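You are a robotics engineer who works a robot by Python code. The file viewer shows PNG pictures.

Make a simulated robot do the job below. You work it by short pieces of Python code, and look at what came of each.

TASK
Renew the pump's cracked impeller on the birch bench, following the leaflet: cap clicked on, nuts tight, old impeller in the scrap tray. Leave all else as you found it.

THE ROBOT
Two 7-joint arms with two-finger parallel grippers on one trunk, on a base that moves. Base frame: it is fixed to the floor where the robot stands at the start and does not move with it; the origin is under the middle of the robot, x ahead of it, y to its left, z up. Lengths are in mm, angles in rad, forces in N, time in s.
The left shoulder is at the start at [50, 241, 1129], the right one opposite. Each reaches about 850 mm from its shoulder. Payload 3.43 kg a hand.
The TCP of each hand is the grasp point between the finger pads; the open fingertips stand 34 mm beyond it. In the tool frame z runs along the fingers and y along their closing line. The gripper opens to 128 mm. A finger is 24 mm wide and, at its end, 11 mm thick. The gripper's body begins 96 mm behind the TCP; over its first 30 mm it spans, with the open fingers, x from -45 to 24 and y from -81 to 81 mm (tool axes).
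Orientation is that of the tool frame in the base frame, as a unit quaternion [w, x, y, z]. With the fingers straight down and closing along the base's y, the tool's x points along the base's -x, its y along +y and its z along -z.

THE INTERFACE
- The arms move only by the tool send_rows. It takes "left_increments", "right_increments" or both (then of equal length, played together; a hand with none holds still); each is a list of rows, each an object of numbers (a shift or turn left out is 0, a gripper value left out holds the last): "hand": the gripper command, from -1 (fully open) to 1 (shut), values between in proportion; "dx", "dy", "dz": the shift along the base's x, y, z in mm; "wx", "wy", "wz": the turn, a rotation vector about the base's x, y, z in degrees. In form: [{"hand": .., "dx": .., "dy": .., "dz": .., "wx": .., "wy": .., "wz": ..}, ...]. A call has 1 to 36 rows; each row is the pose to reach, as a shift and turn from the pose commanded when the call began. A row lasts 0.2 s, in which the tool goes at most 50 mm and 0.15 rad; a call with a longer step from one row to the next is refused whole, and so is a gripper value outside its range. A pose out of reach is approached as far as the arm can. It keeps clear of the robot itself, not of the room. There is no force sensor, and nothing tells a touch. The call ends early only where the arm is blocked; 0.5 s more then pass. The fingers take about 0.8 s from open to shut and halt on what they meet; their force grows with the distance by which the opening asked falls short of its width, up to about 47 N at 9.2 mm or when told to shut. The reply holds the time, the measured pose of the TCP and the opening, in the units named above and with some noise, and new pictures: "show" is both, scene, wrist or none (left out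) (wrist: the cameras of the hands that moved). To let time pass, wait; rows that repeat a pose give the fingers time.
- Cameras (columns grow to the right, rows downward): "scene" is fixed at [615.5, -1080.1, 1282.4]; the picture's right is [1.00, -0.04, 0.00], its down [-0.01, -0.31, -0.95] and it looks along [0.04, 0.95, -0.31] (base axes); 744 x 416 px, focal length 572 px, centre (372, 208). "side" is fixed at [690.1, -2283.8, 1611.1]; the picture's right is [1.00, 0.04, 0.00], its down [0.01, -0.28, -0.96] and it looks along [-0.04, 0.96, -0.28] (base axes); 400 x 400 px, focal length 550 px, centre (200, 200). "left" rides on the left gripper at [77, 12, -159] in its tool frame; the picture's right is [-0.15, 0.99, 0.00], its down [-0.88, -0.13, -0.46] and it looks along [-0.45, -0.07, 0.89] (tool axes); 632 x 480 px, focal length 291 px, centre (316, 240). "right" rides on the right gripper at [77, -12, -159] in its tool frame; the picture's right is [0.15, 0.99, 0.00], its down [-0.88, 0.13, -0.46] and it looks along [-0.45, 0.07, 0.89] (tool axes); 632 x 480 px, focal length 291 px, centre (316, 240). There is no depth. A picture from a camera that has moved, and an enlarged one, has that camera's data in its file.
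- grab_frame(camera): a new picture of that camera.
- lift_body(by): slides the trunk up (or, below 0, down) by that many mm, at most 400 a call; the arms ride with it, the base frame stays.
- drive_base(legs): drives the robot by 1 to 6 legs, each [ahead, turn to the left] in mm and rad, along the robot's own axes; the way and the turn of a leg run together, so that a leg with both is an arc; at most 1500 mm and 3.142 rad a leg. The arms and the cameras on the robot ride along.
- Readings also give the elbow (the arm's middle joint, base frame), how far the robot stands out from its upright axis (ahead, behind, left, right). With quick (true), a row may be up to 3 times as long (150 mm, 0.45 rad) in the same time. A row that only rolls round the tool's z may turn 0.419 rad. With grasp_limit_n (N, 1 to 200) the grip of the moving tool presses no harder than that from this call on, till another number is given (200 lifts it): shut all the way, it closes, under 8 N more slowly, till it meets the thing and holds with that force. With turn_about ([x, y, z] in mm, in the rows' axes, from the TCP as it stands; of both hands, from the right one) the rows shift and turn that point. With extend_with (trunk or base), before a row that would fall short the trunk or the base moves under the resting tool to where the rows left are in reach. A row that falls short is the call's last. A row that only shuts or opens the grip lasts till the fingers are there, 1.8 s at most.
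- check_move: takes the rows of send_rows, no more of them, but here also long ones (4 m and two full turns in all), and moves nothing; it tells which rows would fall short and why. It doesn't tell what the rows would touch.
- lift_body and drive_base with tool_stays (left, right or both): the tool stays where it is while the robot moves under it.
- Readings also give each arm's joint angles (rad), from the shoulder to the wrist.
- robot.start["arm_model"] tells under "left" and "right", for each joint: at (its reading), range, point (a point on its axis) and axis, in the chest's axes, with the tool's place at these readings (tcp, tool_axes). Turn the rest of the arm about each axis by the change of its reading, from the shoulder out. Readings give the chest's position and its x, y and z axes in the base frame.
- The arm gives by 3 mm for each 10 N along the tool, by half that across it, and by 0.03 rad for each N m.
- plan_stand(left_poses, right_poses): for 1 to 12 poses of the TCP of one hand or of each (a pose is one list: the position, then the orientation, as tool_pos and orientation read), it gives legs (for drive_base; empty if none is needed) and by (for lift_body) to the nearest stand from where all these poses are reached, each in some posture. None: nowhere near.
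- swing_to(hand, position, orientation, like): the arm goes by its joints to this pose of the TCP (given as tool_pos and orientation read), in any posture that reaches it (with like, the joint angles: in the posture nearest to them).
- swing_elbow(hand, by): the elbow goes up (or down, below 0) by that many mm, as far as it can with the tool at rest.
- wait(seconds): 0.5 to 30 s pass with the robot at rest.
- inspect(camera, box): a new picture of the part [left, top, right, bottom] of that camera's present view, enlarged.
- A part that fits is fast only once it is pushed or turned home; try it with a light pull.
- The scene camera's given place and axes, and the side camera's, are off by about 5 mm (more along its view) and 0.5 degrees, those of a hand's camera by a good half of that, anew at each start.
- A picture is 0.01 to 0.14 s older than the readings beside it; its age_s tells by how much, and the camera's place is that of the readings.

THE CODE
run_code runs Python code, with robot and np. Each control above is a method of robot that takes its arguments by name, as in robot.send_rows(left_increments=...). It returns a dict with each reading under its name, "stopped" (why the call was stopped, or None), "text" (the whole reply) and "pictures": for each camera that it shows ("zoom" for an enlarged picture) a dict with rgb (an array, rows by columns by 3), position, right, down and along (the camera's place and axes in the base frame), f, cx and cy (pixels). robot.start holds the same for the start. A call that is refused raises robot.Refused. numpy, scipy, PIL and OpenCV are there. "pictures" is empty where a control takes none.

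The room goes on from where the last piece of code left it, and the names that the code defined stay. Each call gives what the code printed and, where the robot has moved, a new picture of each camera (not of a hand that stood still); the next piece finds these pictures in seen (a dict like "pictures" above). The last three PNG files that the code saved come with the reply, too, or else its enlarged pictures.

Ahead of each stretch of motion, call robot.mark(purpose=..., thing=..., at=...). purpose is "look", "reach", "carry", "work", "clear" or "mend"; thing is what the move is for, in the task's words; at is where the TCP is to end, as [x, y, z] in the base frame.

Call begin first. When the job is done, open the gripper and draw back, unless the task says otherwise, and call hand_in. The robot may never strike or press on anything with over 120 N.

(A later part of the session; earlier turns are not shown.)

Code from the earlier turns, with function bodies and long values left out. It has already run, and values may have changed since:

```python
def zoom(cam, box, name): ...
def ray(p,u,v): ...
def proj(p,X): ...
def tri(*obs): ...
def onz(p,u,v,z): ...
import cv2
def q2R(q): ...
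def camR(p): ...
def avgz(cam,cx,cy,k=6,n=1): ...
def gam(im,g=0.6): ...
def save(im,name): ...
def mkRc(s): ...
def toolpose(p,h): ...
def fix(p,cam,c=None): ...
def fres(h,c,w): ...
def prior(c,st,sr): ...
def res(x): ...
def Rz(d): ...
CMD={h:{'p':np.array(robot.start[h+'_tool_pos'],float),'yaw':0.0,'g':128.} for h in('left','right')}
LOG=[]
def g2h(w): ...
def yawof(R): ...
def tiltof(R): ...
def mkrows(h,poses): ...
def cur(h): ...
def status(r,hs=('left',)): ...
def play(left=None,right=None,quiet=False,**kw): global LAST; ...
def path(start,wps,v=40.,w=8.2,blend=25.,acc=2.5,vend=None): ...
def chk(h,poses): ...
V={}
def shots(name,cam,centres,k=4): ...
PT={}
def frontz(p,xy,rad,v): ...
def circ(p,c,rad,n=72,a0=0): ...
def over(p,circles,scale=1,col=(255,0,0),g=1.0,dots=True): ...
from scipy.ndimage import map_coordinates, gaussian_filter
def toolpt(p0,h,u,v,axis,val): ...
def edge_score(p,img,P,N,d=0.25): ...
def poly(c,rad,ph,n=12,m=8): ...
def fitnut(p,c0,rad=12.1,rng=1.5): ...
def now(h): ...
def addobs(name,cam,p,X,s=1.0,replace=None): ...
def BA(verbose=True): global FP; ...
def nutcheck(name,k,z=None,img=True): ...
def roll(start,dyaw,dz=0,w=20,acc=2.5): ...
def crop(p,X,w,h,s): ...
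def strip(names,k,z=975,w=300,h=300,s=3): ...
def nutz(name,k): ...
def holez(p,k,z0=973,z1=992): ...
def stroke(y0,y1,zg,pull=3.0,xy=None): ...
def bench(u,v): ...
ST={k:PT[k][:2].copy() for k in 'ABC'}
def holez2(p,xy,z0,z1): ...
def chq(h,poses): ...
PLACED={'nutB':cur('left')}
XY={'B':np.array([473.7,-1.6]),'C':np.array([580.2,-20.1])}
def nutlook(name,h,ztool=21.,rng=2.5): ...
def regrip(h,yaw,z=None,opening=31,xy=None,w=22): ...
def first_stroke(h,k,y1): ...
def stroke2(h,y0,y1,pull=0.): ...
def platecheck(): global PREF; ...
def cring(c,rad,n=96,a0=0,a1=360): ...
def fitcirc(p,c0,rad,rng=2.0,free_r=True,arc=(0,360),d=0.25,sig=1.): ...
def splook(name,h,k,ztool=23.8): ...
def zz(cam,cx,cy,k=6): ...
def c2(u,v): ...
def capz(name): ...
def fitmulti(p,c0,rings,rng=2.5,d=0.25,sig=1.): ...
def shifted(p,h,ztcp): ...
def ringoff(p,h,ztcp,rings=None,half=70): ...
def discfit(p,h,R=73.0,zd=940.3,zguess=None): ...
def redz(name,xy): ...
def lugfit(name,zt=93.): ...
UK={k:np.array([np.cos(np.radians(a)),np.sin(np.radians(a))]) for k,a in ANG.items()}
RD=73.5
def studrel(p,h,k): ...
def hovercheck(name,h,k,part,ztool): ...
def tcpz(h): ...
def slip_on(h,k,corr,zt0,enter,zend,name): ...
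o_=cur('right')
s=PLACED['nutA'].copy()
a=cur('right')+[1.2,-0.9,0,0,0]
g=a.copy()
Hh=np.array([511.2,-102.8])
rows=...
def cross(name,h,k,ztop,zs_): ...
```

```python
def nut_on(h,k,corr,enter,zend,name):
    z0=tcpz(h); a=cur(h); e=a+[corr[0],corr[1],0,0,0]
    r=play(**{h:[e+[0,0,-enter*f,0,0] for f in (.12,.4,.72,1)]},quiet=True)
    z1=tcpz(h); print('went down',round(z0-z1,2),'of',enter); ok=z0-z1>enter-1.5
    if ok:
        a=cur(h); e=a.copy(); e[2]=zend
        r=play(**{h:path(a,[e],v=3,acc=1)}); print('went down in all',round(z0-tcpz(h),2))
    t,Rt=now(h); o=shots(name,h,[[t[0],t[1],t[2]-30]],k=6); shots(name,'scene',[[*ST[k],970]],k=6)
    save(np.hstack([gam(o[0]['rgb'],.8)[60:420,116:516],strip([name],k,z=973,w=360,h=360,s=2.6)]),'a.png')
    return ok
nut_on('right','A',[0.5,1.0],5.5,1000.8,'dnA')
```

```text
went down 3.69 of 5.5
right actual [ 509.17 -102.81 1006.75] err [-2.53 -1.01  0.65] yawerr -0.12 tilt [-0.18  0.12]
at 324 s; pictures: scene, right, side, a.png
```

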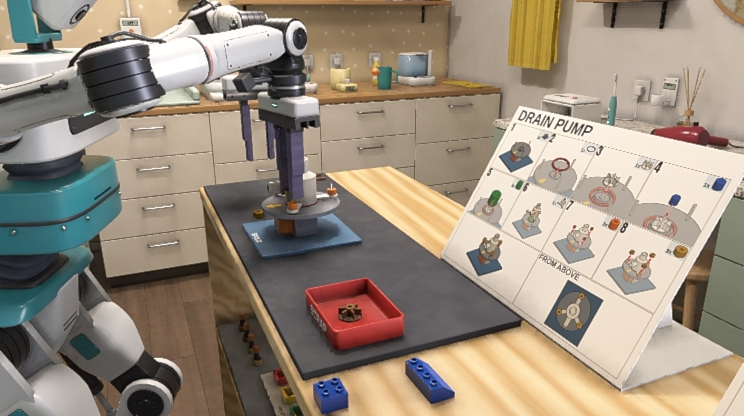

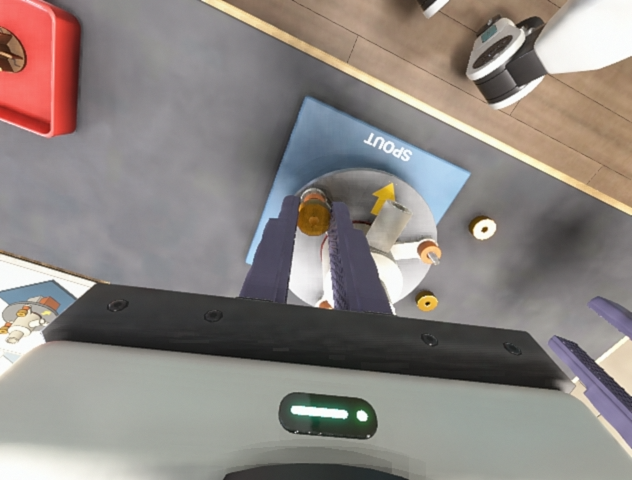

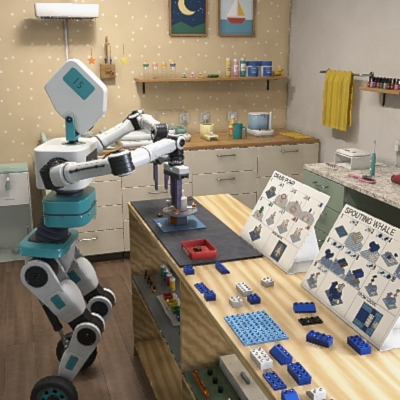

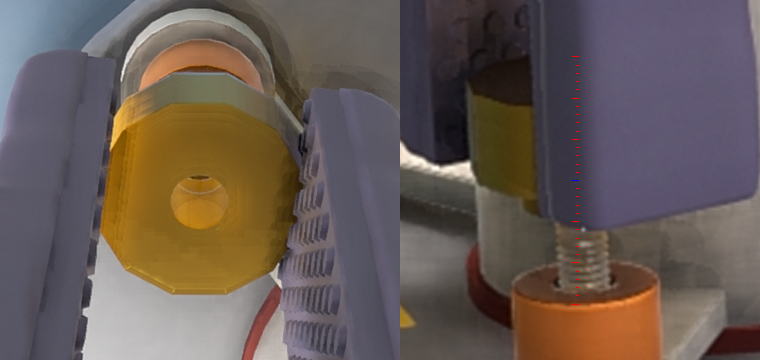

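```python
V['dnA','right','full']=robot.grab_frame(camera='right')['pictures']['right']
cross('dnA','right','A',984.4,(1005,1006))
print(LOG[-2][2]['right_joint angles'],LOG[-1][2]['right_joint angles'],LOG[-2][2]['right_tool_pos'],LOG[-1][2]['right_tool_pos'])
```

```text
1005 nut [-0.5  -0.58] r 12.38 stud by disc [-0.1  -0.93] spacer [-0.45 -0.02] lug [-0.48 -0.79]
1006 nut [-0.19 -0.27] r 12.46 stud by disc [ 0.01 -0.37] spacer [-0.2   0.23] lug [-0.27 -0.57]
[1.834, 0.396, -1.593, 1.379, -1.344, 1.691, -2.761] [1.827, 0.394, -1.597, 1.382, -1.349, 1.684, -2.759] [511.1, -103.1, 1009.9] [512.0, -102.4, 1005.7]
at 324 s; pictures: b.png
```

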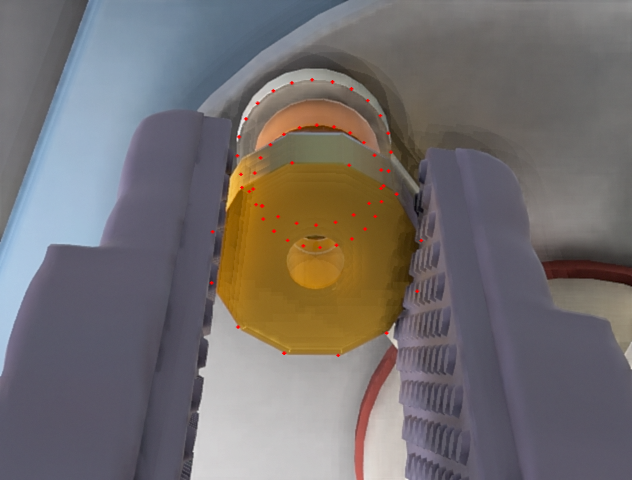

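```python
a=cur('right'); e=a.copy(); e[2]=999.8
r=play(right=path(a,[e],v=2.5,acc=1))
shots('dnA2','scene',[[*ST['A'],970]],k=6); t,Rt=now('right'); o=shots('dnA2','right',[[t[0],t[1],t[2]-30]],k=6)
save(strip(['hnA','dnA','dnA2','A3'],'A',z=973,w=300,h=360,s=2.6),'a.png')
```

```text
t=325.2 right pos [511.9, -102.9, 1000.2] cmd [ 511.7 -101.8  999.8] yawerr -0.23 yaw 35.4 tilt [-0.18  0.18] w 22.1 j [1.817, 0.398, -1.6, 1.389, -1.356, 1.676, -2.756] stop None
right actual [ 510.18 -102.77 1000.6 ] err [-1.52 -0.97  0.8 ] yawerr -0.17 tilt [-0.04  0.15]
at 325 s; pictures: scene, right, side, a.png
```

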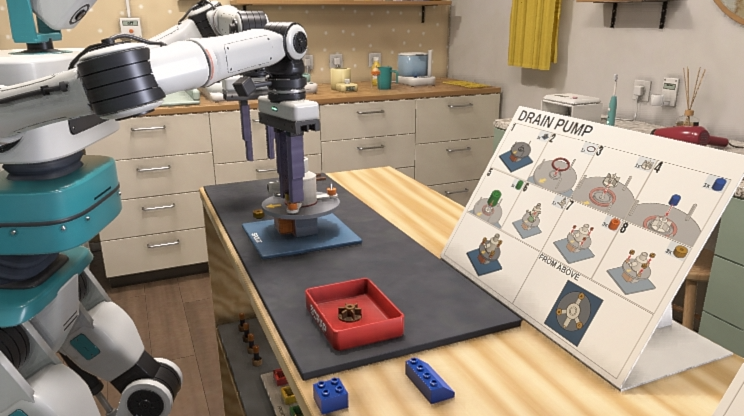

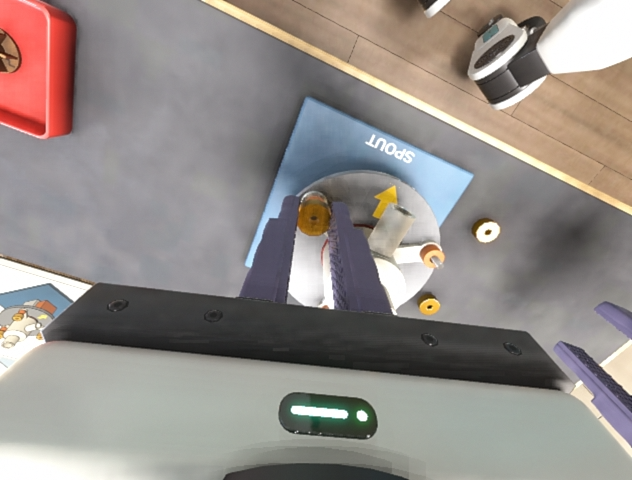

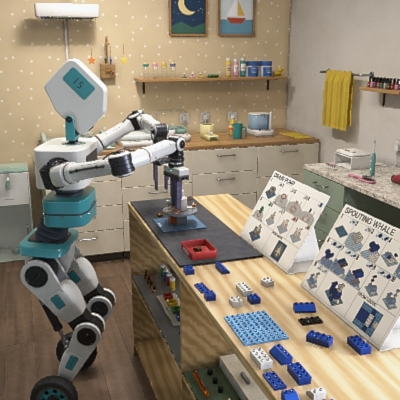

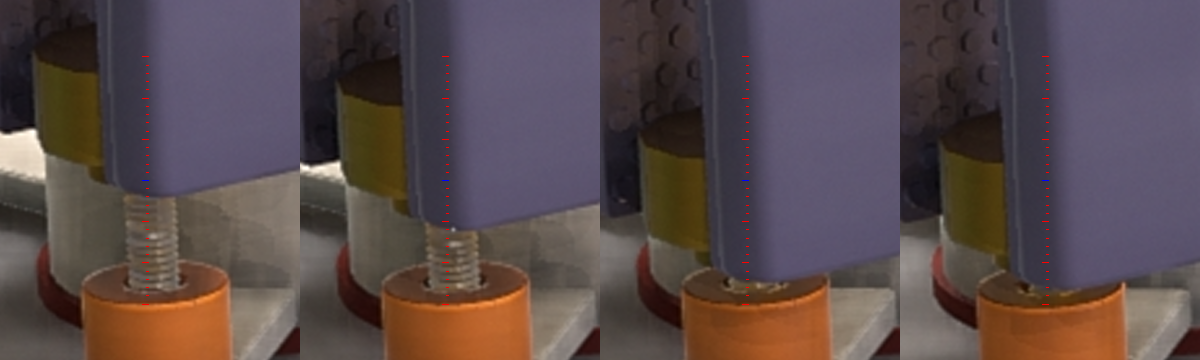

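```python
robot.mark(purpose='work',thing='nut on the right stud',at=[511.2,-102.8,995.5])
a=cur('right')
rows=path(a,[[511.4,-102.4,a[2]-1.1,a[3]-60,0],[511.1,-103.0,a[2]-1.9,a[3]-330,0]],w=20,acc=3)
r=play(right=rows)
def nutstate(name,h,k,ztool=21.):
    t,Rt=now(h); z=t[2]-ztool
    o=shots(name,h,[[t[0],t[1],z]],k=6); x=fitnut(fix(o[0],h),[t[0],t[1],z],rng=2)
    hz=holez(shots(name,'scene',[[*ST[k],970]],k=6)[0],k)
    print('nut top',hz,'phase in tool %.1f'%((x[2]-yawof(Rt))%30),'in tool',(Rt.T@(np.r_[x[:2],z]-t))[:2],'r %.2f'%x[3])
    return hz[0]
print('start pictures:',holez(V['gA','scene',0],'A'),holez(V['hA','scene',0],'A'))
z=nutstate('tA1','right','A')
save(strip(['gA','tA1'],'A',z=973,w=300,h=360,s=2.6),'a.png')
```

```text
t=329.5 right pos [512.6, -101.9, 999.1] cmd [ 511.1 -103.   997.9] yawerr -0.05 yaw -294.6 tilt [-0.19  0.29] w 22.1 j [2.208, 0.262, -2.229, 1.388, -0.853, 1.309, 2.819] stop None
start pictures: (np.float64(974.85), 75) (np.float64(974.65), 91)
right actual [ 510.81 -103.93  999.52] err [-0.29 -0.93  1.62] yawerr -0.09 tilt [-0.21  0.07]
nut top (np.float64(983.1), 7) phase in tool 23.8 in tool [ 0.67 -0.3 ] r 12.35
at 330 s; pictures: scene, right, side, a.png
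```

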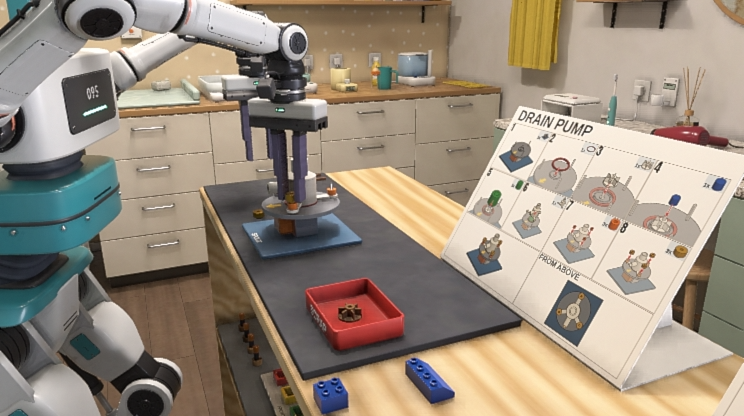

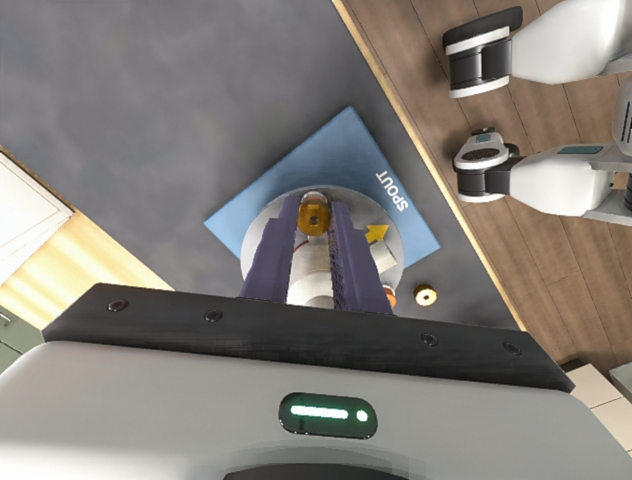

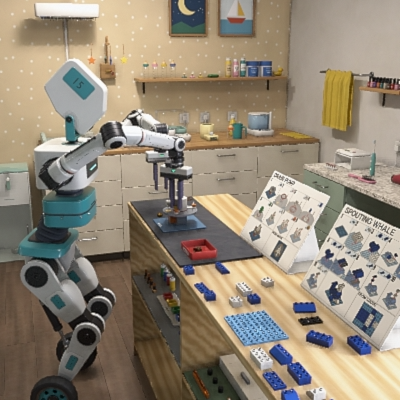

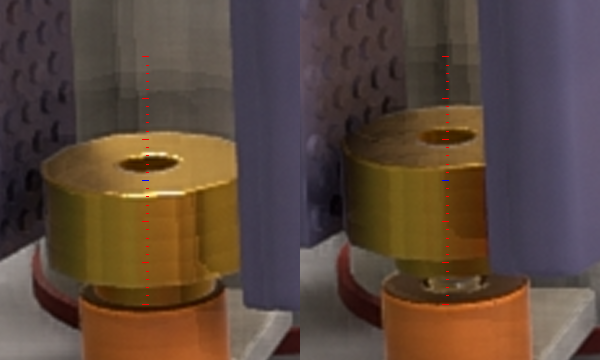

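```python
def holez3(p,k,zc,span=1.6):
    p=fix(p,'scene'); zs_=np.arange(zc-span-3,zc+span+3,0.05); img=p['rgb'].astype(float)
    prof=np.mean([map_coordinates(img[...,0]+img[...,1],(proj(p,np.stack([np.full_like(zs_,PT[k][0]+dx),np.full_like(zs_,PT[k][1]),zs_],1))-.5).T[::-1],order=1) for dx in np.arange(-1,2.01,.5)],0)
    prof=np.log(prof+10); sc=[]
    for z in np.arange(zc-span,zc+span,0.05):
        m=np.abs(zs_-z); sc.append((prof[(m>1.1)&(m<1.9)].mean()-prof[m<0.8].mean(),z))
    s,z=max(sc); return round(z,2),round(s,2)
print(holez3(V['gA','scene',0],'A',975),holez3(V['tA1','scene',0],'A',978))
def nutstate(name,h,k,zc,ztool=21.):
    t,Rt=now(h); z=t[2]-ztool
    o=shots(name,h,[[t[0],t[1],z]],k=6); x=fitnut(fix(o[0],h),[t[0],t[1],z],rng=2)
    hz=holez3(shots(name,'scene',[[*ST[k],970]],k=6)[0],k,zc)
    print('   nut top',hz,'phase in tool %.1f'%((x[2]-yawof(Rt))%30),'world %.1f'%((x[2]-yawof(Rt)+CMD[h]['yaw'])%30),'in tool',(Rt.T@(np.r_[x[:2],z]-t))[:2],'r %.2f'%x[3])
    return hz[0]
def cw_stroke(h,y0,y1,z=None):
    rows=regrip(h,y0,z); e=rows[-1]
    return rows+path(e,[e+[0,0,(y1-y0)/360,y1-y0,0]],w=22)
zc=978.15
for i in range(3):
    r=play(right=cw_stroke('right',35.4,-294.6,999.2 if i==0 else None))
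    if r['stopped']: break
    zc-=0.92; z=nutstate('tA%d'%(i+2),'right','A',zc)
    if abs(z-zc)>0.6: break
save(strip(['gA','tA1']+['tA%d'%(j+2) for j in range(i+1)],'A',z=973,w=240,h=330,s=2.6),'a.png')
```

```text
(np.float64(974.85), np.float64(1.0)) (np.float64(978.15), np.float64(0.66))
t=339.4 right pos [512.8, -102.2, 996.6] cmd [ 511.1 -103.   998.3] yawerr 0.10 yaw -294.6 tilt [-0.13 -0.22] w 23.7 j [2.197, 0.269, -2.208, 1.393, -0.878, 1.319, 2.827] stop None
right actual [ 510.83 -102.61  997.9 ] err [-0.27  0.39 -0.38] yawerr 0.21 tilt [-0.02 -0.07]
   nut top (np.float64(977.18), np.float64(0.71)) phase in tool 23.0 world 28.4 in tool [ 0.03 -0.21] r 12.44
t=349.8 right pos [513.1, -101.8, 997.0] cmd [ 511.1 -103.   997.4] yawerr 0.20 yaw -294.6 tilt [-0.22  0.13] w 23.5 j [2.19, 0.272, -2.203, 1.389, -0.881, 1.321, 2.829] stop None
right actual [ 510.2  -103.22  997.26] err [-0.9  -0.22 -0.1 ] yawerr 0.00 tilt [-0.17  0.17]
   nut top (np.float64(976.31), np.float64(0.66)) phase in tool 23.6 world 29.0 in tool [ 1.1  -0.25] r 12.38
t=359.4 right pos [510.6, -102.3, 996.0] cmd [ 511.1 -103.   996.5] yawerr -0.05 yaw -294.6 tilt [-0.16  0.03] w 22.1 j [2.175, 0.284, -2.18, 1.395, -0.908, 1.33, 2.845] stop None
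right actual [ 511.1  -103.33  995.76] err [-0.   -0.33 -0.69] yawerr 0.04 tilt [-0.15  0.09]
   nut top (np.float64(975.39), np.float64(0.67)) phase in tool 23.1 world 28.5 in tool [ 0.27 -0.24] r 12.39
at 359 s; pictures: scene, right, side, a.png
```

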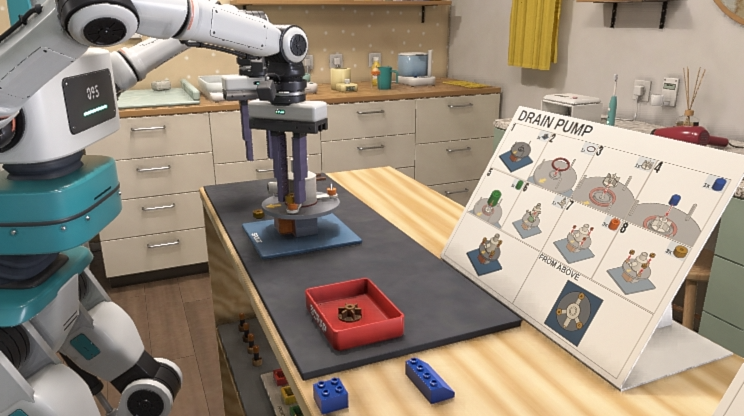

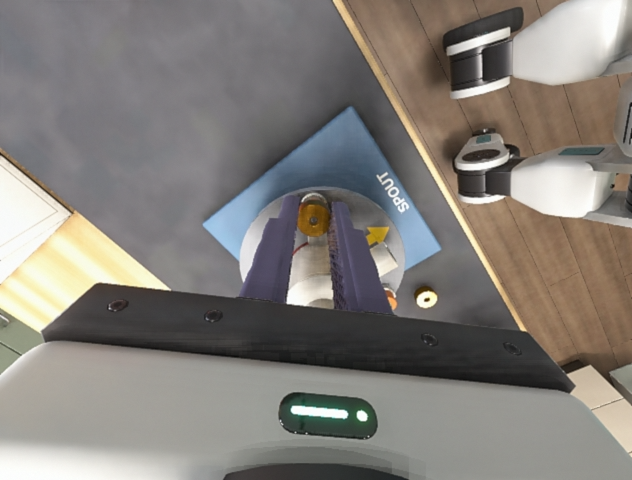

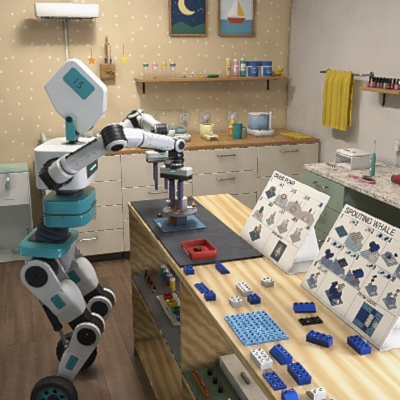

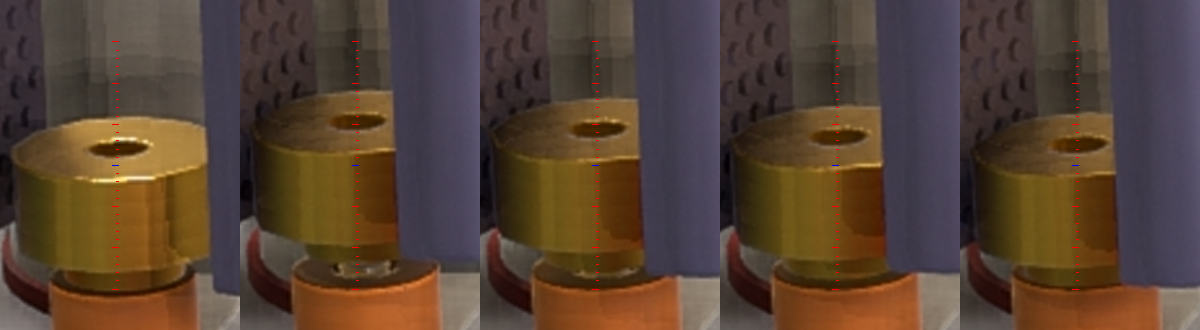

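```python
r=play(right=cw_stroke('right',-24.6,-204.6))
z=nutstate('tA5','right','A',974.9)
for i in range(2):
    a=cur('right'); r=play(right=[a+[0,0,-.02,-5,0],a+[0,0,-.04,-14,0],a+[0,0,-.05,-20,0]])
    z=nutstate('tA%d'%(6+i),'right','A',974.9); print(platecheck())
    if r['stopped'] or abs((yawof(q2R(r['right_orientation']))-CMD['right']['yaw']+180)%360-180)>0.9: break
save(np.hstack([gam(V['tA%d'%j,'right',0]['rgb'],.8)[90:390,156:476] for j in range(5,7+i)]),'a.png')
```

```text
t=366.9 right pos [512.7, -101.7, 995.3] cmd [ 511.1 -103.   996. ] yawerr 0.00 yaw -204.6 tilt [-0.14 -0.09] w 22.1 j [2.047, 0.347, -1.969, 1.389, -1.087, 1.454, 1.354] stop None
right actual [ 512.62 -103.14  993.4 ] err [ 1.52 -0.14 -2.55] yawerr -0.16 tilt [-0.05 -0.19]
   nut top (np.float64(973.3), np.float64(0.0)) phase in tool 22.6 world 28.0 in tool [-0.23 -0.13] r 12.04
t=367.9 right pos [512.7, -101.8, 995.2] cmd [ 511.1 -103.   995.9] yawerr -0.07 yaw -224.6 tilt [-0.3  -0.12] w 22.1 j [2.07, 0.339, -2.005, 1.389, -1.058, 1.433, 1.689] stop None
right actual [ 511.93 -103.46  995.18] err [ 0.83 -0.46 -0.72] yawerr -0.05 tilt [-0.19 -0.15]
   nut top (np.float64(974.6), np.float64(0.59)) phase in tool 25.4 world 10.8 in tool [-0.2  -0.14] r 12.01
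[-0.12  0.12]
t=368.8 right pos [512.7, -101.8, 995.2] cmd [ 511.1 -103.   995.9] yawerr -0.08 yaw -244.6 tilt [-0.19  0.12] w 22.1 j [2.094, 0.328, -2.046, 1.389, -1.023, 1.408, 2.023] stop None
right actual [ 511.11 -103.2   995.85] err [ 0.01 -0.2  -0.  ] yawerr -0.04 tilt [-0.23  0.07]
   nut top (np.float64(974.7), np.float64(0.73)) phase in tool 25.0 world 20.4 in tool [ 0.54 -0.17] r 12.36
[-0.11  0.11]
at 369 s; pictures: scene, right, side, a.png
```

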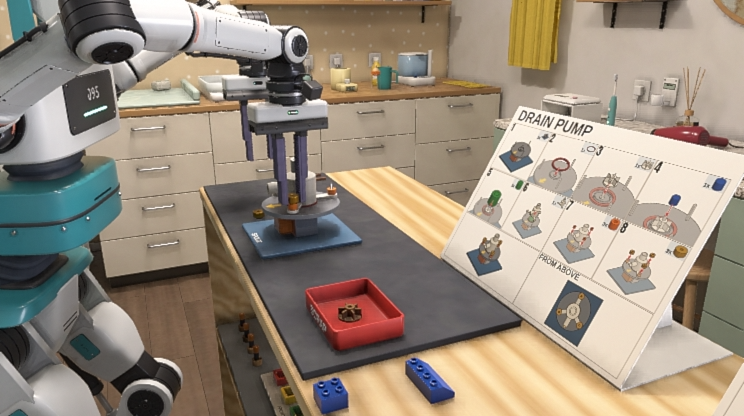

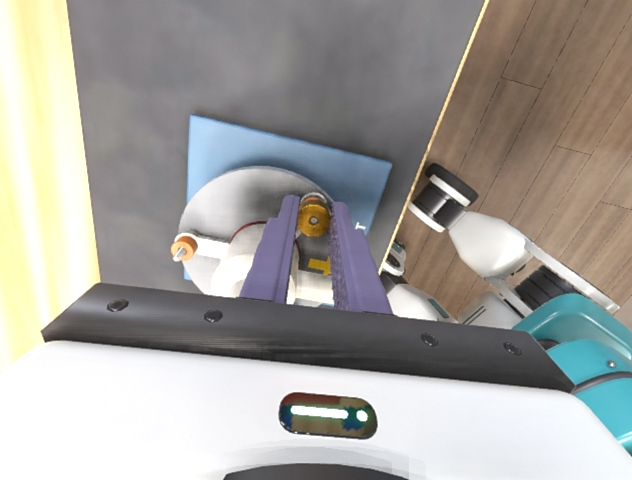

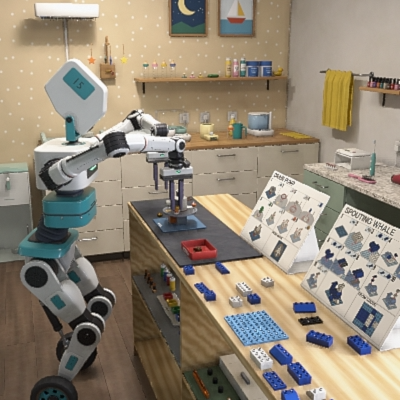

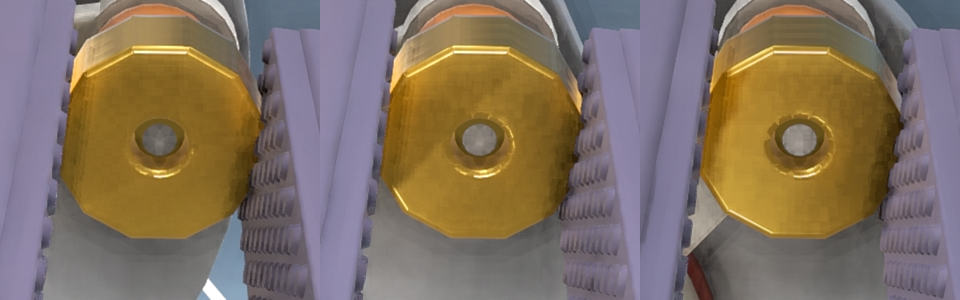

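```python
def nutphase(p,h):
    # phase of the 12-gon in the tool frame, from the bright front edges; several radii
    t,Rt=toolpose(p,h); z=t[2]-21; x=fitnut(fix(p,h),[t[0],t[1],z],rng=1.5); return (x[2]-yawof(Rt))%30
names=['tA7']
for i in range(2):
    a=cur('right'); r=play(right=[a+[0,0,-.02,-6,0],a+[0,0,-.04,-16,0],a+[0,0,-.05,-23,0]])
    n='tA%d'%(8+i); names.append(n); z=nutstate(n,'right','A',974.7); print(platecheck())
    if r['stopped'] or abs((yawof(q2R(r['right_orientation']))-CMD['right']['yaw']+180)%360-180)>0.7: break
save(np.hstack([gam(V[n,'right',0]['rgb'],.8)[90:390,156:476] for n in names]),'a.png')
```

```text
t=369.7 right pos [512.6, -101.9, 995.1] cmd [ 511.1 -103.   995.8] yawerr -0.29 yaw -267.6 tilt [-0.16 -0.  ] w 22.1 j [2.124, 0.314, -2.096, 1.391, -0.979, 1.379, 2.41] stop None
right actual [ 511.1  -104.26  993.57] err [ 0.   -1.26 -2.23] yawerr -0.29 tilt [-0.21  0.01]
   nut top (np.float64(974.65), np.float64(0.71)) phase in tool 22.9 world 25.3 in tool [ 0.48 -0.37] r 12.33
[-0.15  0.12]
t=371.0 right pos [512.5, -101.9, 995.0] cmd [ 511.1 -103.   995.8] yawerr -0.18 yaw -290.6 tilt [-0.04  0.25] w 22.1 j [2.169, 0.288, -2.173, 1.396, -0.913, 1.332, 2.779] stop None
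right actual [ 510.26 -103.89  994.41] err [-0.84 -0.89 -1.34] yawerr -0.08 tilt [-0.2   0.12]
   nut top (np.float64(974.6), np.float64(0.7)) phase in tool 22.2 world 1.6 in tool [ 0.32 -0.3 ] r 12.45
[-0.12  0.12]
at 371 s; pictures: scene, right, side, a.png
```

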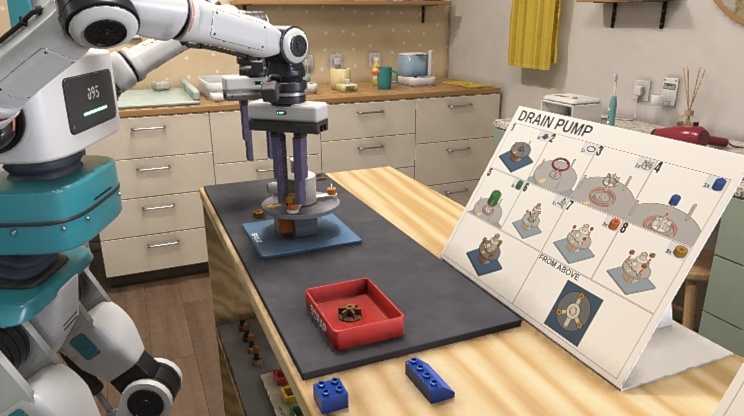

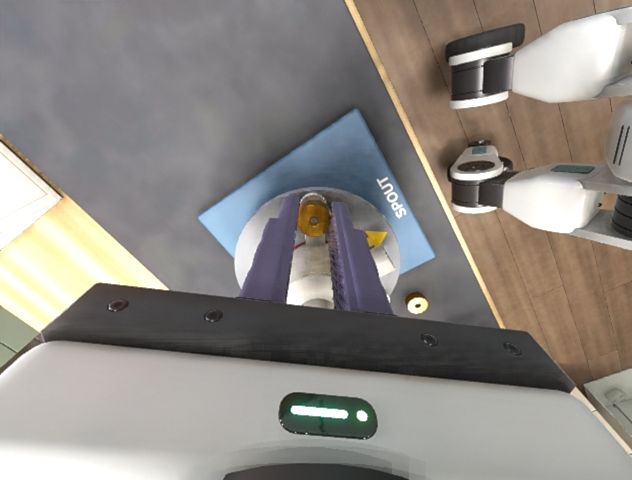

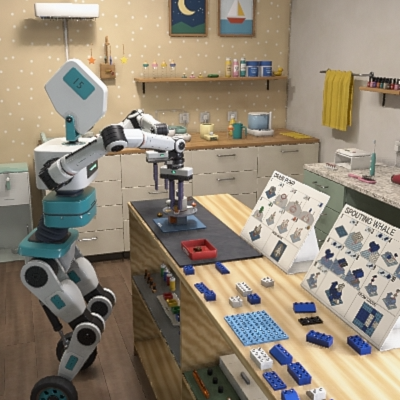

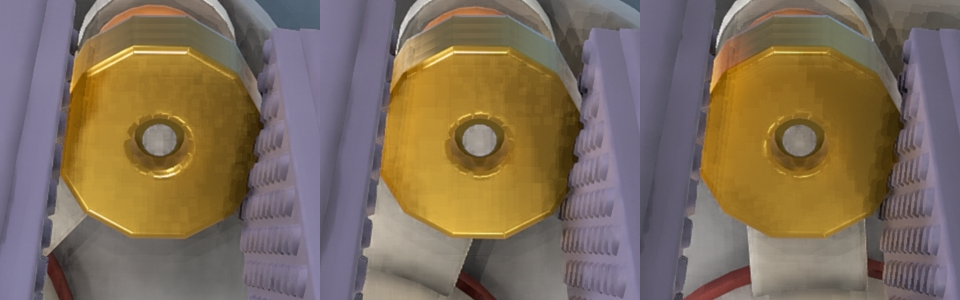

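```python
ims=[crop(fix(V[n,'scene',0],'scene'),[*PT['A'][:2],959],300,520,4.5) for n in ('gA','tA4','tA7','tA9')]
save(np.hstack(ims),'a.png')
for e in LOG[-6:]: print(e[0],e[1]['right'],e[2]['right_joint angles'],e[2]['right_orientation'])
```

```text
359.4 [ 511.1  -103.    996.45 -294.6     0.  ] [2.175, 0.284, -2.18, 1.395, -0.908, 1.33, 2.845] [-0.001, -0.54, 0.842, 0.001]
366.9 [ 511.1  -103.    995.95 -204.6     0.  ] [2.047, 0.347, -1.969, 1.389, -1.087, 1.454, 1.354] [0.001, 0.977, -0.213, -0.001]
367.9 [ 511.1 -103.   995.9 -224.6    0. ] [2.07, 0.339, -2.005, 1.389, -1.058, 1.433, 1.689] [0.002, 0.925, -0.38, -0.002]
368.8 [ 511.1  -103.    995.85 -244.6     0.  ] [2.094, 0.328, -2.046, 1.389, -1.023, 1.408, 2.023] [0.0, 0.845, -0.535, -0.002]
369.7 [ 511.1 -103.   995.8 -267.6    0. ] [2.124, 0.314, -2.096, 1.391, -0.979, 1.379, 2.41] [0.001, 0.72, -0.694, -0.001]
371.0 [ 511.1  -103.    995.75 -290.6     0.  ] [2.169, 0.288, -2.173, 1.396, -0.913, 1.332, 2.779] [0.001, -0.568, 0.823, 0.002]
at 371 s; pictures: a.png
```

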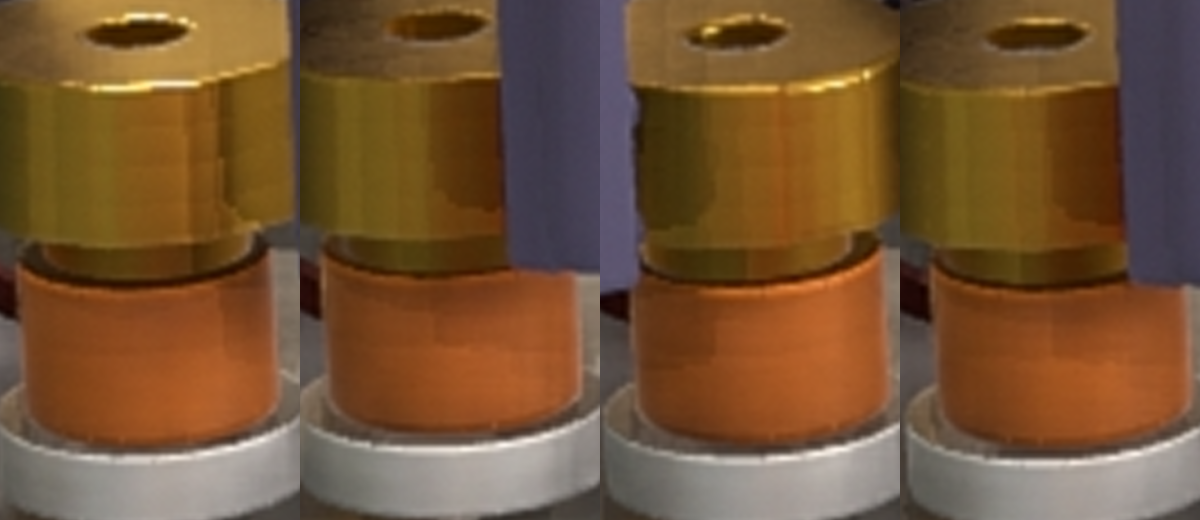

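```python
shots('nowC','scene',[[545,-40,970]],k=6)
def shiftof(n0,n1,X,w=40,h=30,s=4):
    a=crop(fix(V[n0,'scene',0],'scene'),X,(w+16)*s,(h+16)*s,s); b=crop(fix(V[n1,'scene',0],'scene'),X,w*s,h*s,s)
    f=lambda im: cv2.Sobel(cv2.GaussianBlur(cv2.cvtColor(im,cv2.COLOR_RGB2GRAY).astype(np.float32),(0,0),s*.7),cv2.CV_32F,0,1)
    m=cv2.matchTemplate(f(a),f(b),cv2.TM_CCOEFF_NORMED); _,mx,_,loc=cv2.minMaxLoc(m)
    p=fix(V[n1,'scene',0],'scene'); sc=(proj(p,X)[1]-proj(p,np.array(X)+[0,0,1])[1])*s
    return np.round([-(loc[0]-8*s)/sc,(loc[1]-8*s)/sc,mx],2)
for n in ('tA4','tA7','tA9'):
    print(n,'lug C',shiftof('tA1',n,[*PT['C'][:2],947],60,30),'spacer C top',shiftof('tA1',n,[*PT['C'][:2],959],50,24),'lug A',shiftof('tA1',n,[*PT['A'][:2],944],60,30),'disc',shiftof('tA1',n,[540,-112,938],80,30))
ims=[crop(fix(V[n,'scene',0],'scene'),[*PT['C'][:2],955],300,420,4) for n in ('tA1','tA4','tA9','nowC')]
save(np.hstack(ims),'a.png')
```

```text
tA4 lug C [0.   0.   0.99] spacer C top [0.   0.   0.99] lug A [0. 0. 1.] disc [0.08 0.   0.95]
tA7 lug C [-0.17  0.86  0.91] spacer C top [0.   0.94 0.91] lug A [ 0.4  -0.72  0.97] disc [0.24 0.08 0.89]
tA9 lug C [-0.34  1.2   0.92] spacer C top [-0.17  1.11  0.89] lug A [ 0.48 -0.96  0.97] disc [0.16 0.   0.94]
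at 371 s; pictures: a.png
```

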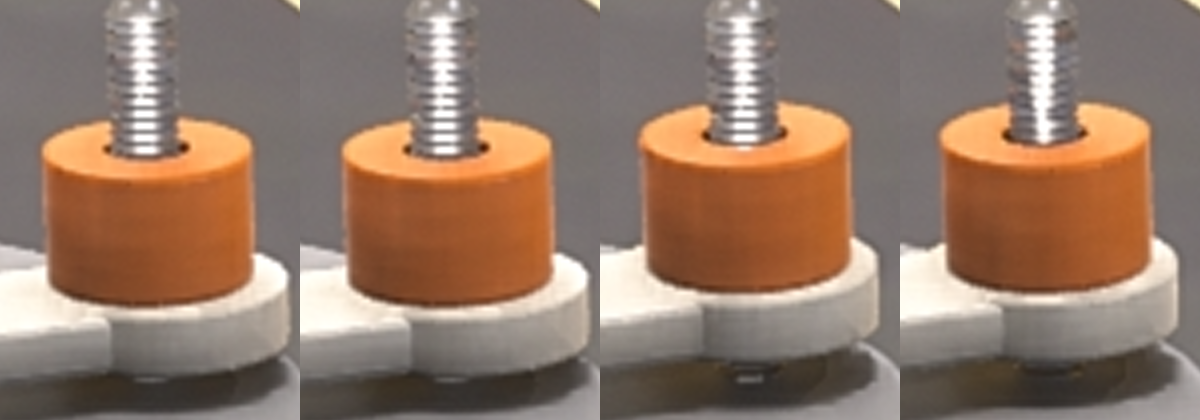

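```python
def cropmm(n,X,wmm,hmm,ppm=30,i=0):
    p=fix(V[n,'scene',i],'scene'); sc=proj(p,X)[1]-proj(p,np.array(X)+[0,0,1])[1]
    return crop(p,X,int(wmm*ppm),int(hmm*ppm),ppm/sc)
def shift2(n0,n1,X,w,h,ppm=30):
    a=cropmm(n0,X,w+4,h+4,ppm); b=cropmm(n1,X,w,h,ppm)
    def f(im):
        g=cv2.GaussianBlur(np.log(im.astype(np.float32)+20),(0,0),ppm*.2); return np.concatenate([cv2.Sobel(g,cv2.CV_32F,0,1)],2)
    m=cv2.matchTemplate(f(a),f(b),cv2.TM_CCOEFF_NORMED); _,mx,_,loc=cv2.minMaxLoc(m)
    return np.round([-(loc[0]-2*ppm)/ppm,(loc[1]-2*ppm)/ppm,mx],2)
XC=[*PT['C'][:2],944]; XA=[*PT['A'][:2],943]; XG=[540,-68,942]; XD=[545,-112,937]
for n in ('B1','B2','B8','gC','C0','C3','hA','gA','A0','A4','sB','gH','hH4','cmpC','tA1','tA4','tA7','tA9'):
    try: print(n,'lugC',shift2('gB',n,XC,22,9),'lugA',shift2('gB',n,XA,22,9),'gasket',shift2('gB',n,XG,16,8),'disc',shift2('gB',n,XD,30,12))
    except Exception as e: print(n,e)
```

```text
B1 lugC [0.1  0.07 0.95] lugA [0.13 0.07 0.61] gasket [0.23 0.07 0.99] disc [ 2.   -1.97 -0.01]
B2 lugC [0.1  0.   0.95] lugA [ 0.17 -0.03  0.59] gasket [0.13 0.07 0.99] disc [ 2.   -1.93 -0.01]
B8 lugC [ 0.13 -0.03  0.93] lugA [ 0.1  -0.07  0.58] gasket [0.1  0.07 0.99] disc [ 2.   -1.9  -0.01]
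gC lugC [ 0.   -0.13  0.93] lugA [-0.03 -0.13  0.6 ] gasket [0.23 0.07 0.89] disc [ 2.   -1.9  -0.01]
C0 lugC [-0.67  0.67  0.87] lugA [-0.2  -0.27  0.58] gasket [0.13 0.1  0.93] disc [-2.  -1.8  0.2]
C3 lugC [-0.73  0.87  0.88] lugA [-0.23 -0.33  0.57] gasket [0.13 0.1  0.91] disc [-2.   -1.83  0.19]
hA lugC [-1.57  1.27  0.62] lugA [-0.17 -0.33  0.6 ] gasket [0.   0.07 0.9 ] disc [-2.   -2.    0.07]
gA lugC [-1.6   1.3   0.63] lugA [-0.13 -0.3   0.63] gasket [-0.23  0.    0.94] disc [ 2.    0.67 -0.01]
A0 lugC [-1.1   0.57  0.72] lugA [-0.37  0.2   0.64] gasket [-0.03  0.    0.93] disc [-2.   -2.    0.08]
A4 lugC [-1.2   0.57  0.71] lugA [-0.43  0.17  0.62] gasket [-0.03  0.    0.95] disc [-2.   -2.    0.09]
sB lugC [-1.1   0.53  0.73] lugA [2.   1.33 0.25] gasket [-0.2  -0.03  0.97] disc [-2.   -2.    0.18]
gH lugC [-0.07  0.43  0.3 ] lugA [2.   1.2  0.28] gasket [0.83 0.27 0.78] disc [-2.   -2.    0.15]
hH4 lugC [0.87 0.47 0.33] lugA [0.47 0.47 0.25] gasket [0.97 0.17 0.83] disc [-2.   -2.    0.14]
cmpC lugC [-1.27  0.67  0.7 ] lugA [0.47 0.5  0.23] gasket [0.57 0.07 0.98] disc [-2.   -1.97  0.19]
tA1 lugC [-0.93  0.73  0.64] lugA [0.   0.33 0.61] gasket [0.33 0.   0.95] disc [ 2.   -2.    0.01]
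tA4 lugC [-0.93  0.73  0.64] lugA [0.   0.33 0.61] gasket [0.33 0.   0.94] disc [ 2.   -2.    0.01]
tA7 lugC [-0.63  1.57  0.61] lugA [ 0.4  -0.37  0.63] gasket [1.07 0.27 0.68] disc [-2.   -2.    0.07]
tA9 lugC [-0.2   1.9   0.56] lugA [ 0.3  -0.7   0.67] gasket [0.1  0.   0.92] disc [ 2.   -2.    0.01]
at 371 s; pictures: none, as the robot has not moved
```

```python
robot.mark(purpose='mend',thing='nut on the right stud',at=[511.1,-103,996])
a=cur('right'); r=play(right=path(a,[a+[0,0,0.2,70,0]],w=18,acc=2))
z=nutstate('tA10','right','A',974.8)
print('lugC',shift2('gB','tA10',XC,22,9),'lugA',shift2('gB','tA10',XA,22,9))
ims=[crop(fix(V[n,'scene',0],'scene'),[*PT['A'][:2],963],300,400,4.5) for n in ('gA','hA','tA9','tA10')]
im=np.hstack(ims)
for y in (145,302): im[y,::6]=(255,0,0)
save(im,'a.png')
```

```text
t=372.5 right pos [512.7, -101.8, 995.2] cmd [ 511.1 -103.   996. ] yawerr -0.15 yaw -220.6 tilt [-0.15 -0.07] w 22.1 j [2.056, 0.346, -1.984, 1.393, -1.077, 1.443, 1.632] stop None
right actual [ 510.75 -104.96  994.92] err [-0.35 -1.96 -1.03] yawerr -0.26 tilt [-0.23 -0.06]
   nut top (np.float64(974.65), np.float64(0.36)) phase in tool 22.5 world 11.9 in tool [-0.22 -0.12] r 12.04
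lugC [-0.13  1.27  0.64] lugA [ 0.13 -0.27  0.63]
at 373 s; pictures: scene, right, side, a.png
```

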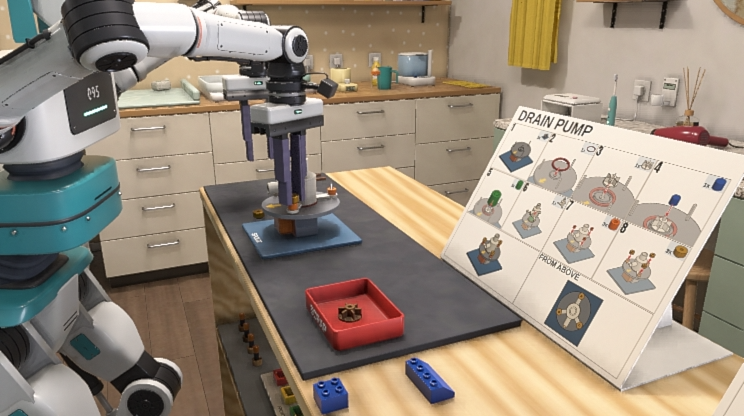

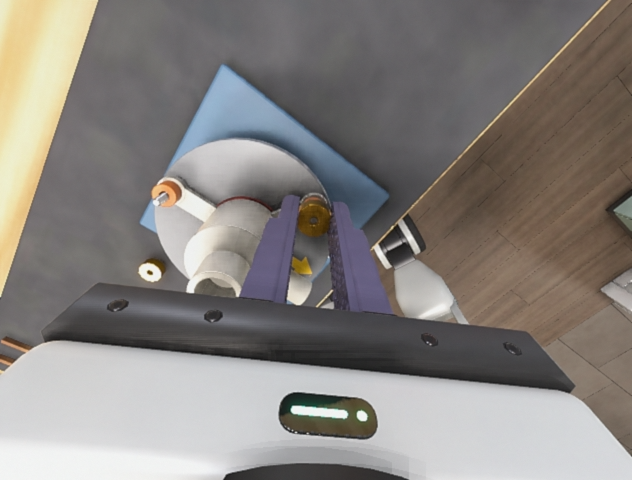

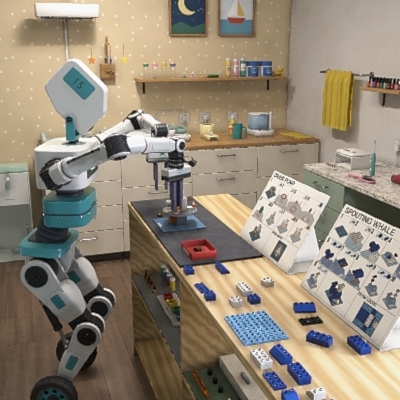

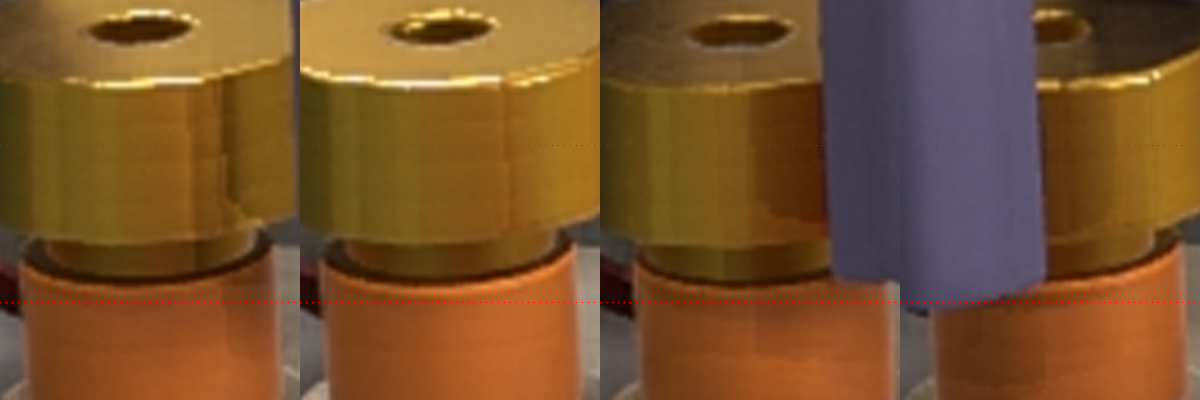

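```python
o_=cur('right'); o_[4]=33; s=PLACED['nutB'].copy(); s[2]=909.6; s[4]=35; b=cur('left')
robot.mark(purpose='reach',thing='nut for the near-left stud',at=list(s[:3]))
play(right=[o_],quiet=True)
Rr_=path(o_,[[o_[0],o_[1]-1,1035,-215,33],[445,-260,1045,-135,35]],v=26,blend=16,acc=3)
L=[b]*5+path(b,[[s[0],s[1]+4,965,111,35],s],v=20,blend=25,acc=3)
r=play(left=L,right=Rr_)
x,d=nutlook('gnB','left',ztool=21.3)
shots('aftA','scene',[[545,-40,970]],k=6)
print('nut A',holez3(V['aftA','scene',0],'A',974.8),'first',holez3(V['gB','scene',0],'A',974.8),holez3(V['h1b','scene',0],'A',974.8))
print('first heights B',[holez3(V[n,'scene',0],'B',974.8) for n in ('h1b','gB')],'C',[holez3(V[n,'scene',0],'C',974.8) for n in ('h1b','gB','B2','B8')])
```

```text
t=377.7 left pos [425.9, 66.6, 909.3] cmd [423.3  66.2 909.6] yawerr 0.10 yaw 111.0 tilt [-0.03  0.16] w 33.9 j [1.929, 0.382, -1.944, 1.787, -1.286, 1.283, 0.096] stop None
t=377.7 right pos [446.1, -260.2, 1044.5] cmd [ 445. -260. 1045.] yawerr 0.03 yaw -135.0 tilt [0. 0.] w 34.0 j [2.135, 0.88, -1.836, 1.738, -1.192, 1.688, 0.051] stop None
left actual [424.5   65.77 911.81] err [ 1.2  -0.41  2.21] yawerr 0.16 tilt [0.02 0.01]
nut [423.25  66.12  15.31  12.36] offset world [-1.25  0.35] in tool [-0.78  1.05 21.3 ] phase in tool 24.2
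nut A (np.float64(974.7), np.float64(0.85)) first (np.float64(974.65), np.float64(0.64)) (np.float64(974.7), np.float64(0.81))
first heights B [(np.float64(974.9), np.float64(0.5)), (np.float64(974.95), np.float64(0.56))] C [(np.float64(974.6), np.float64(0.71)), (np.float64(974.6), np.float64(0.85)), (np.float64(974.65), np.float64(0.85)), (np.float64(974.65), np.float64(0.85))]
at 378 s; pictures: scene, right, left, side, a.png
```

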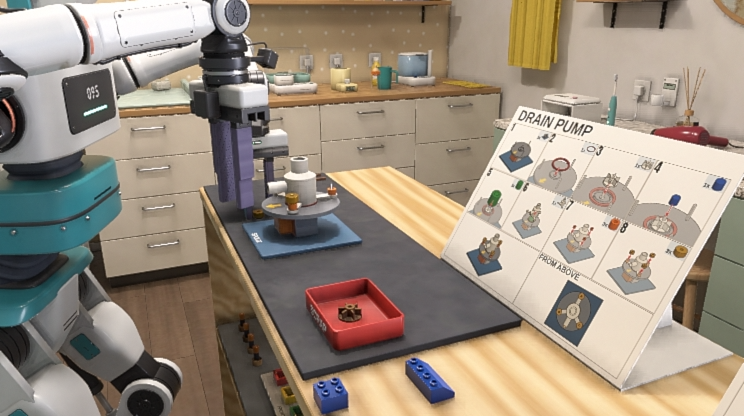

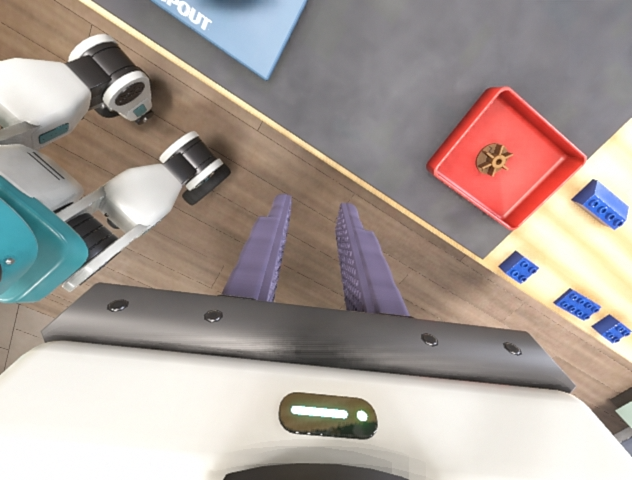

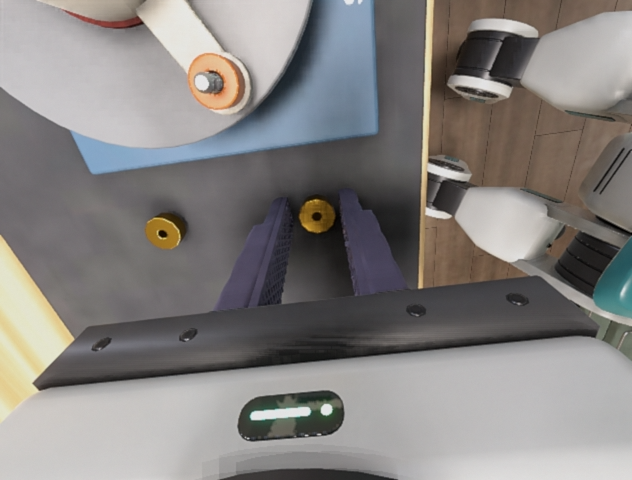

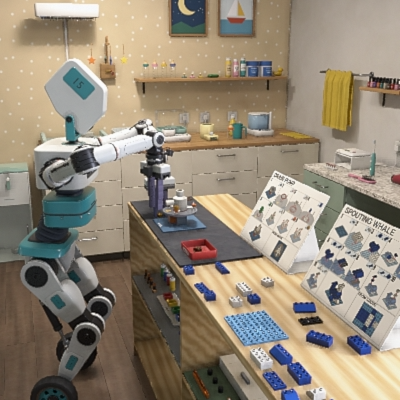

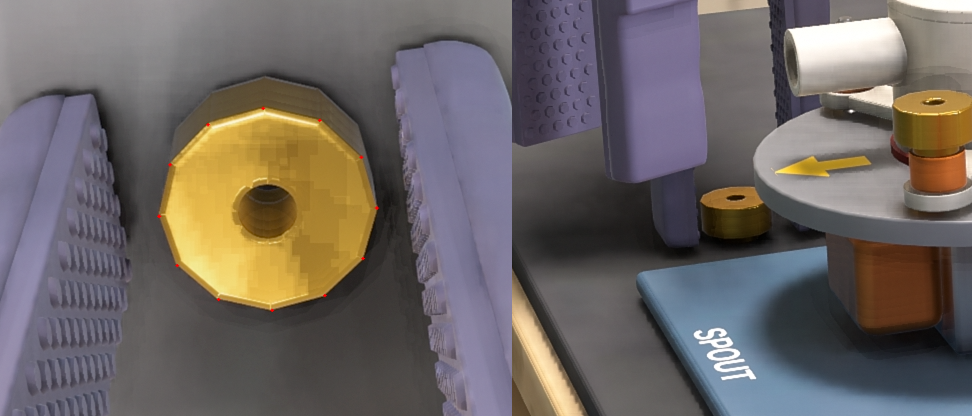

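```python
a=cur('left')+[-1.0,0.35,0,0,0]; g=a.copy(); g[4]=0
Hh=XY['B'].copy()
robot.mark(purpose='carry',thing='nut for the near-left stud',at=[*Hh,1000])
rows=[a,g]+path(g,[[g[0],g[1],930,113,0],[g[0]+6,g[1]-8,1010,190,0],[*(Hh+[-10,14]),1036,255,0],[*Hh,1028,274,0],[*Hh,1011.6,276.2,0]],v=22,blend=[8,30,18,8],acc=3)
print(len(rows),chq('left',rows))
r=play(left=rows,grasp_limit_n=200)
need,zt=hovercheck('hnB','left','B','nut',21.0)
print(holez3(V['hnB','scene',0],'B',990,2.5))
```

```text
26 every row is in reach
t=383.6 left pos [473.1, -1.3, 1009.0] cmd [ 473.7   -1.6 1011.6] yawerr -0.04 yaw 276.2 tilt [-0.16 -0.01] w 23.5 j [2.271, 0.014, -2.208, 1.346, -0.703, 1.274, 2.63] stop None
left actual [ 472.08   -0.14 1012.67] err [-1.62  1.46  1.07] yawerr -0.12 tilt [-0.22 -0.11]
nut phase in tool 23.0 r 12.24
tcp z 1010.6 part top 989.6 part rel tcp [-0.14 -0.27] in tool [-0.25 -0.17] stud rel tcp [ 0.1  -0.09] NEED [0.24 0.18]
(np.float64(989.1), np.float64(0.74))
at 384 s; pictures: scene, left, side, a.png
```

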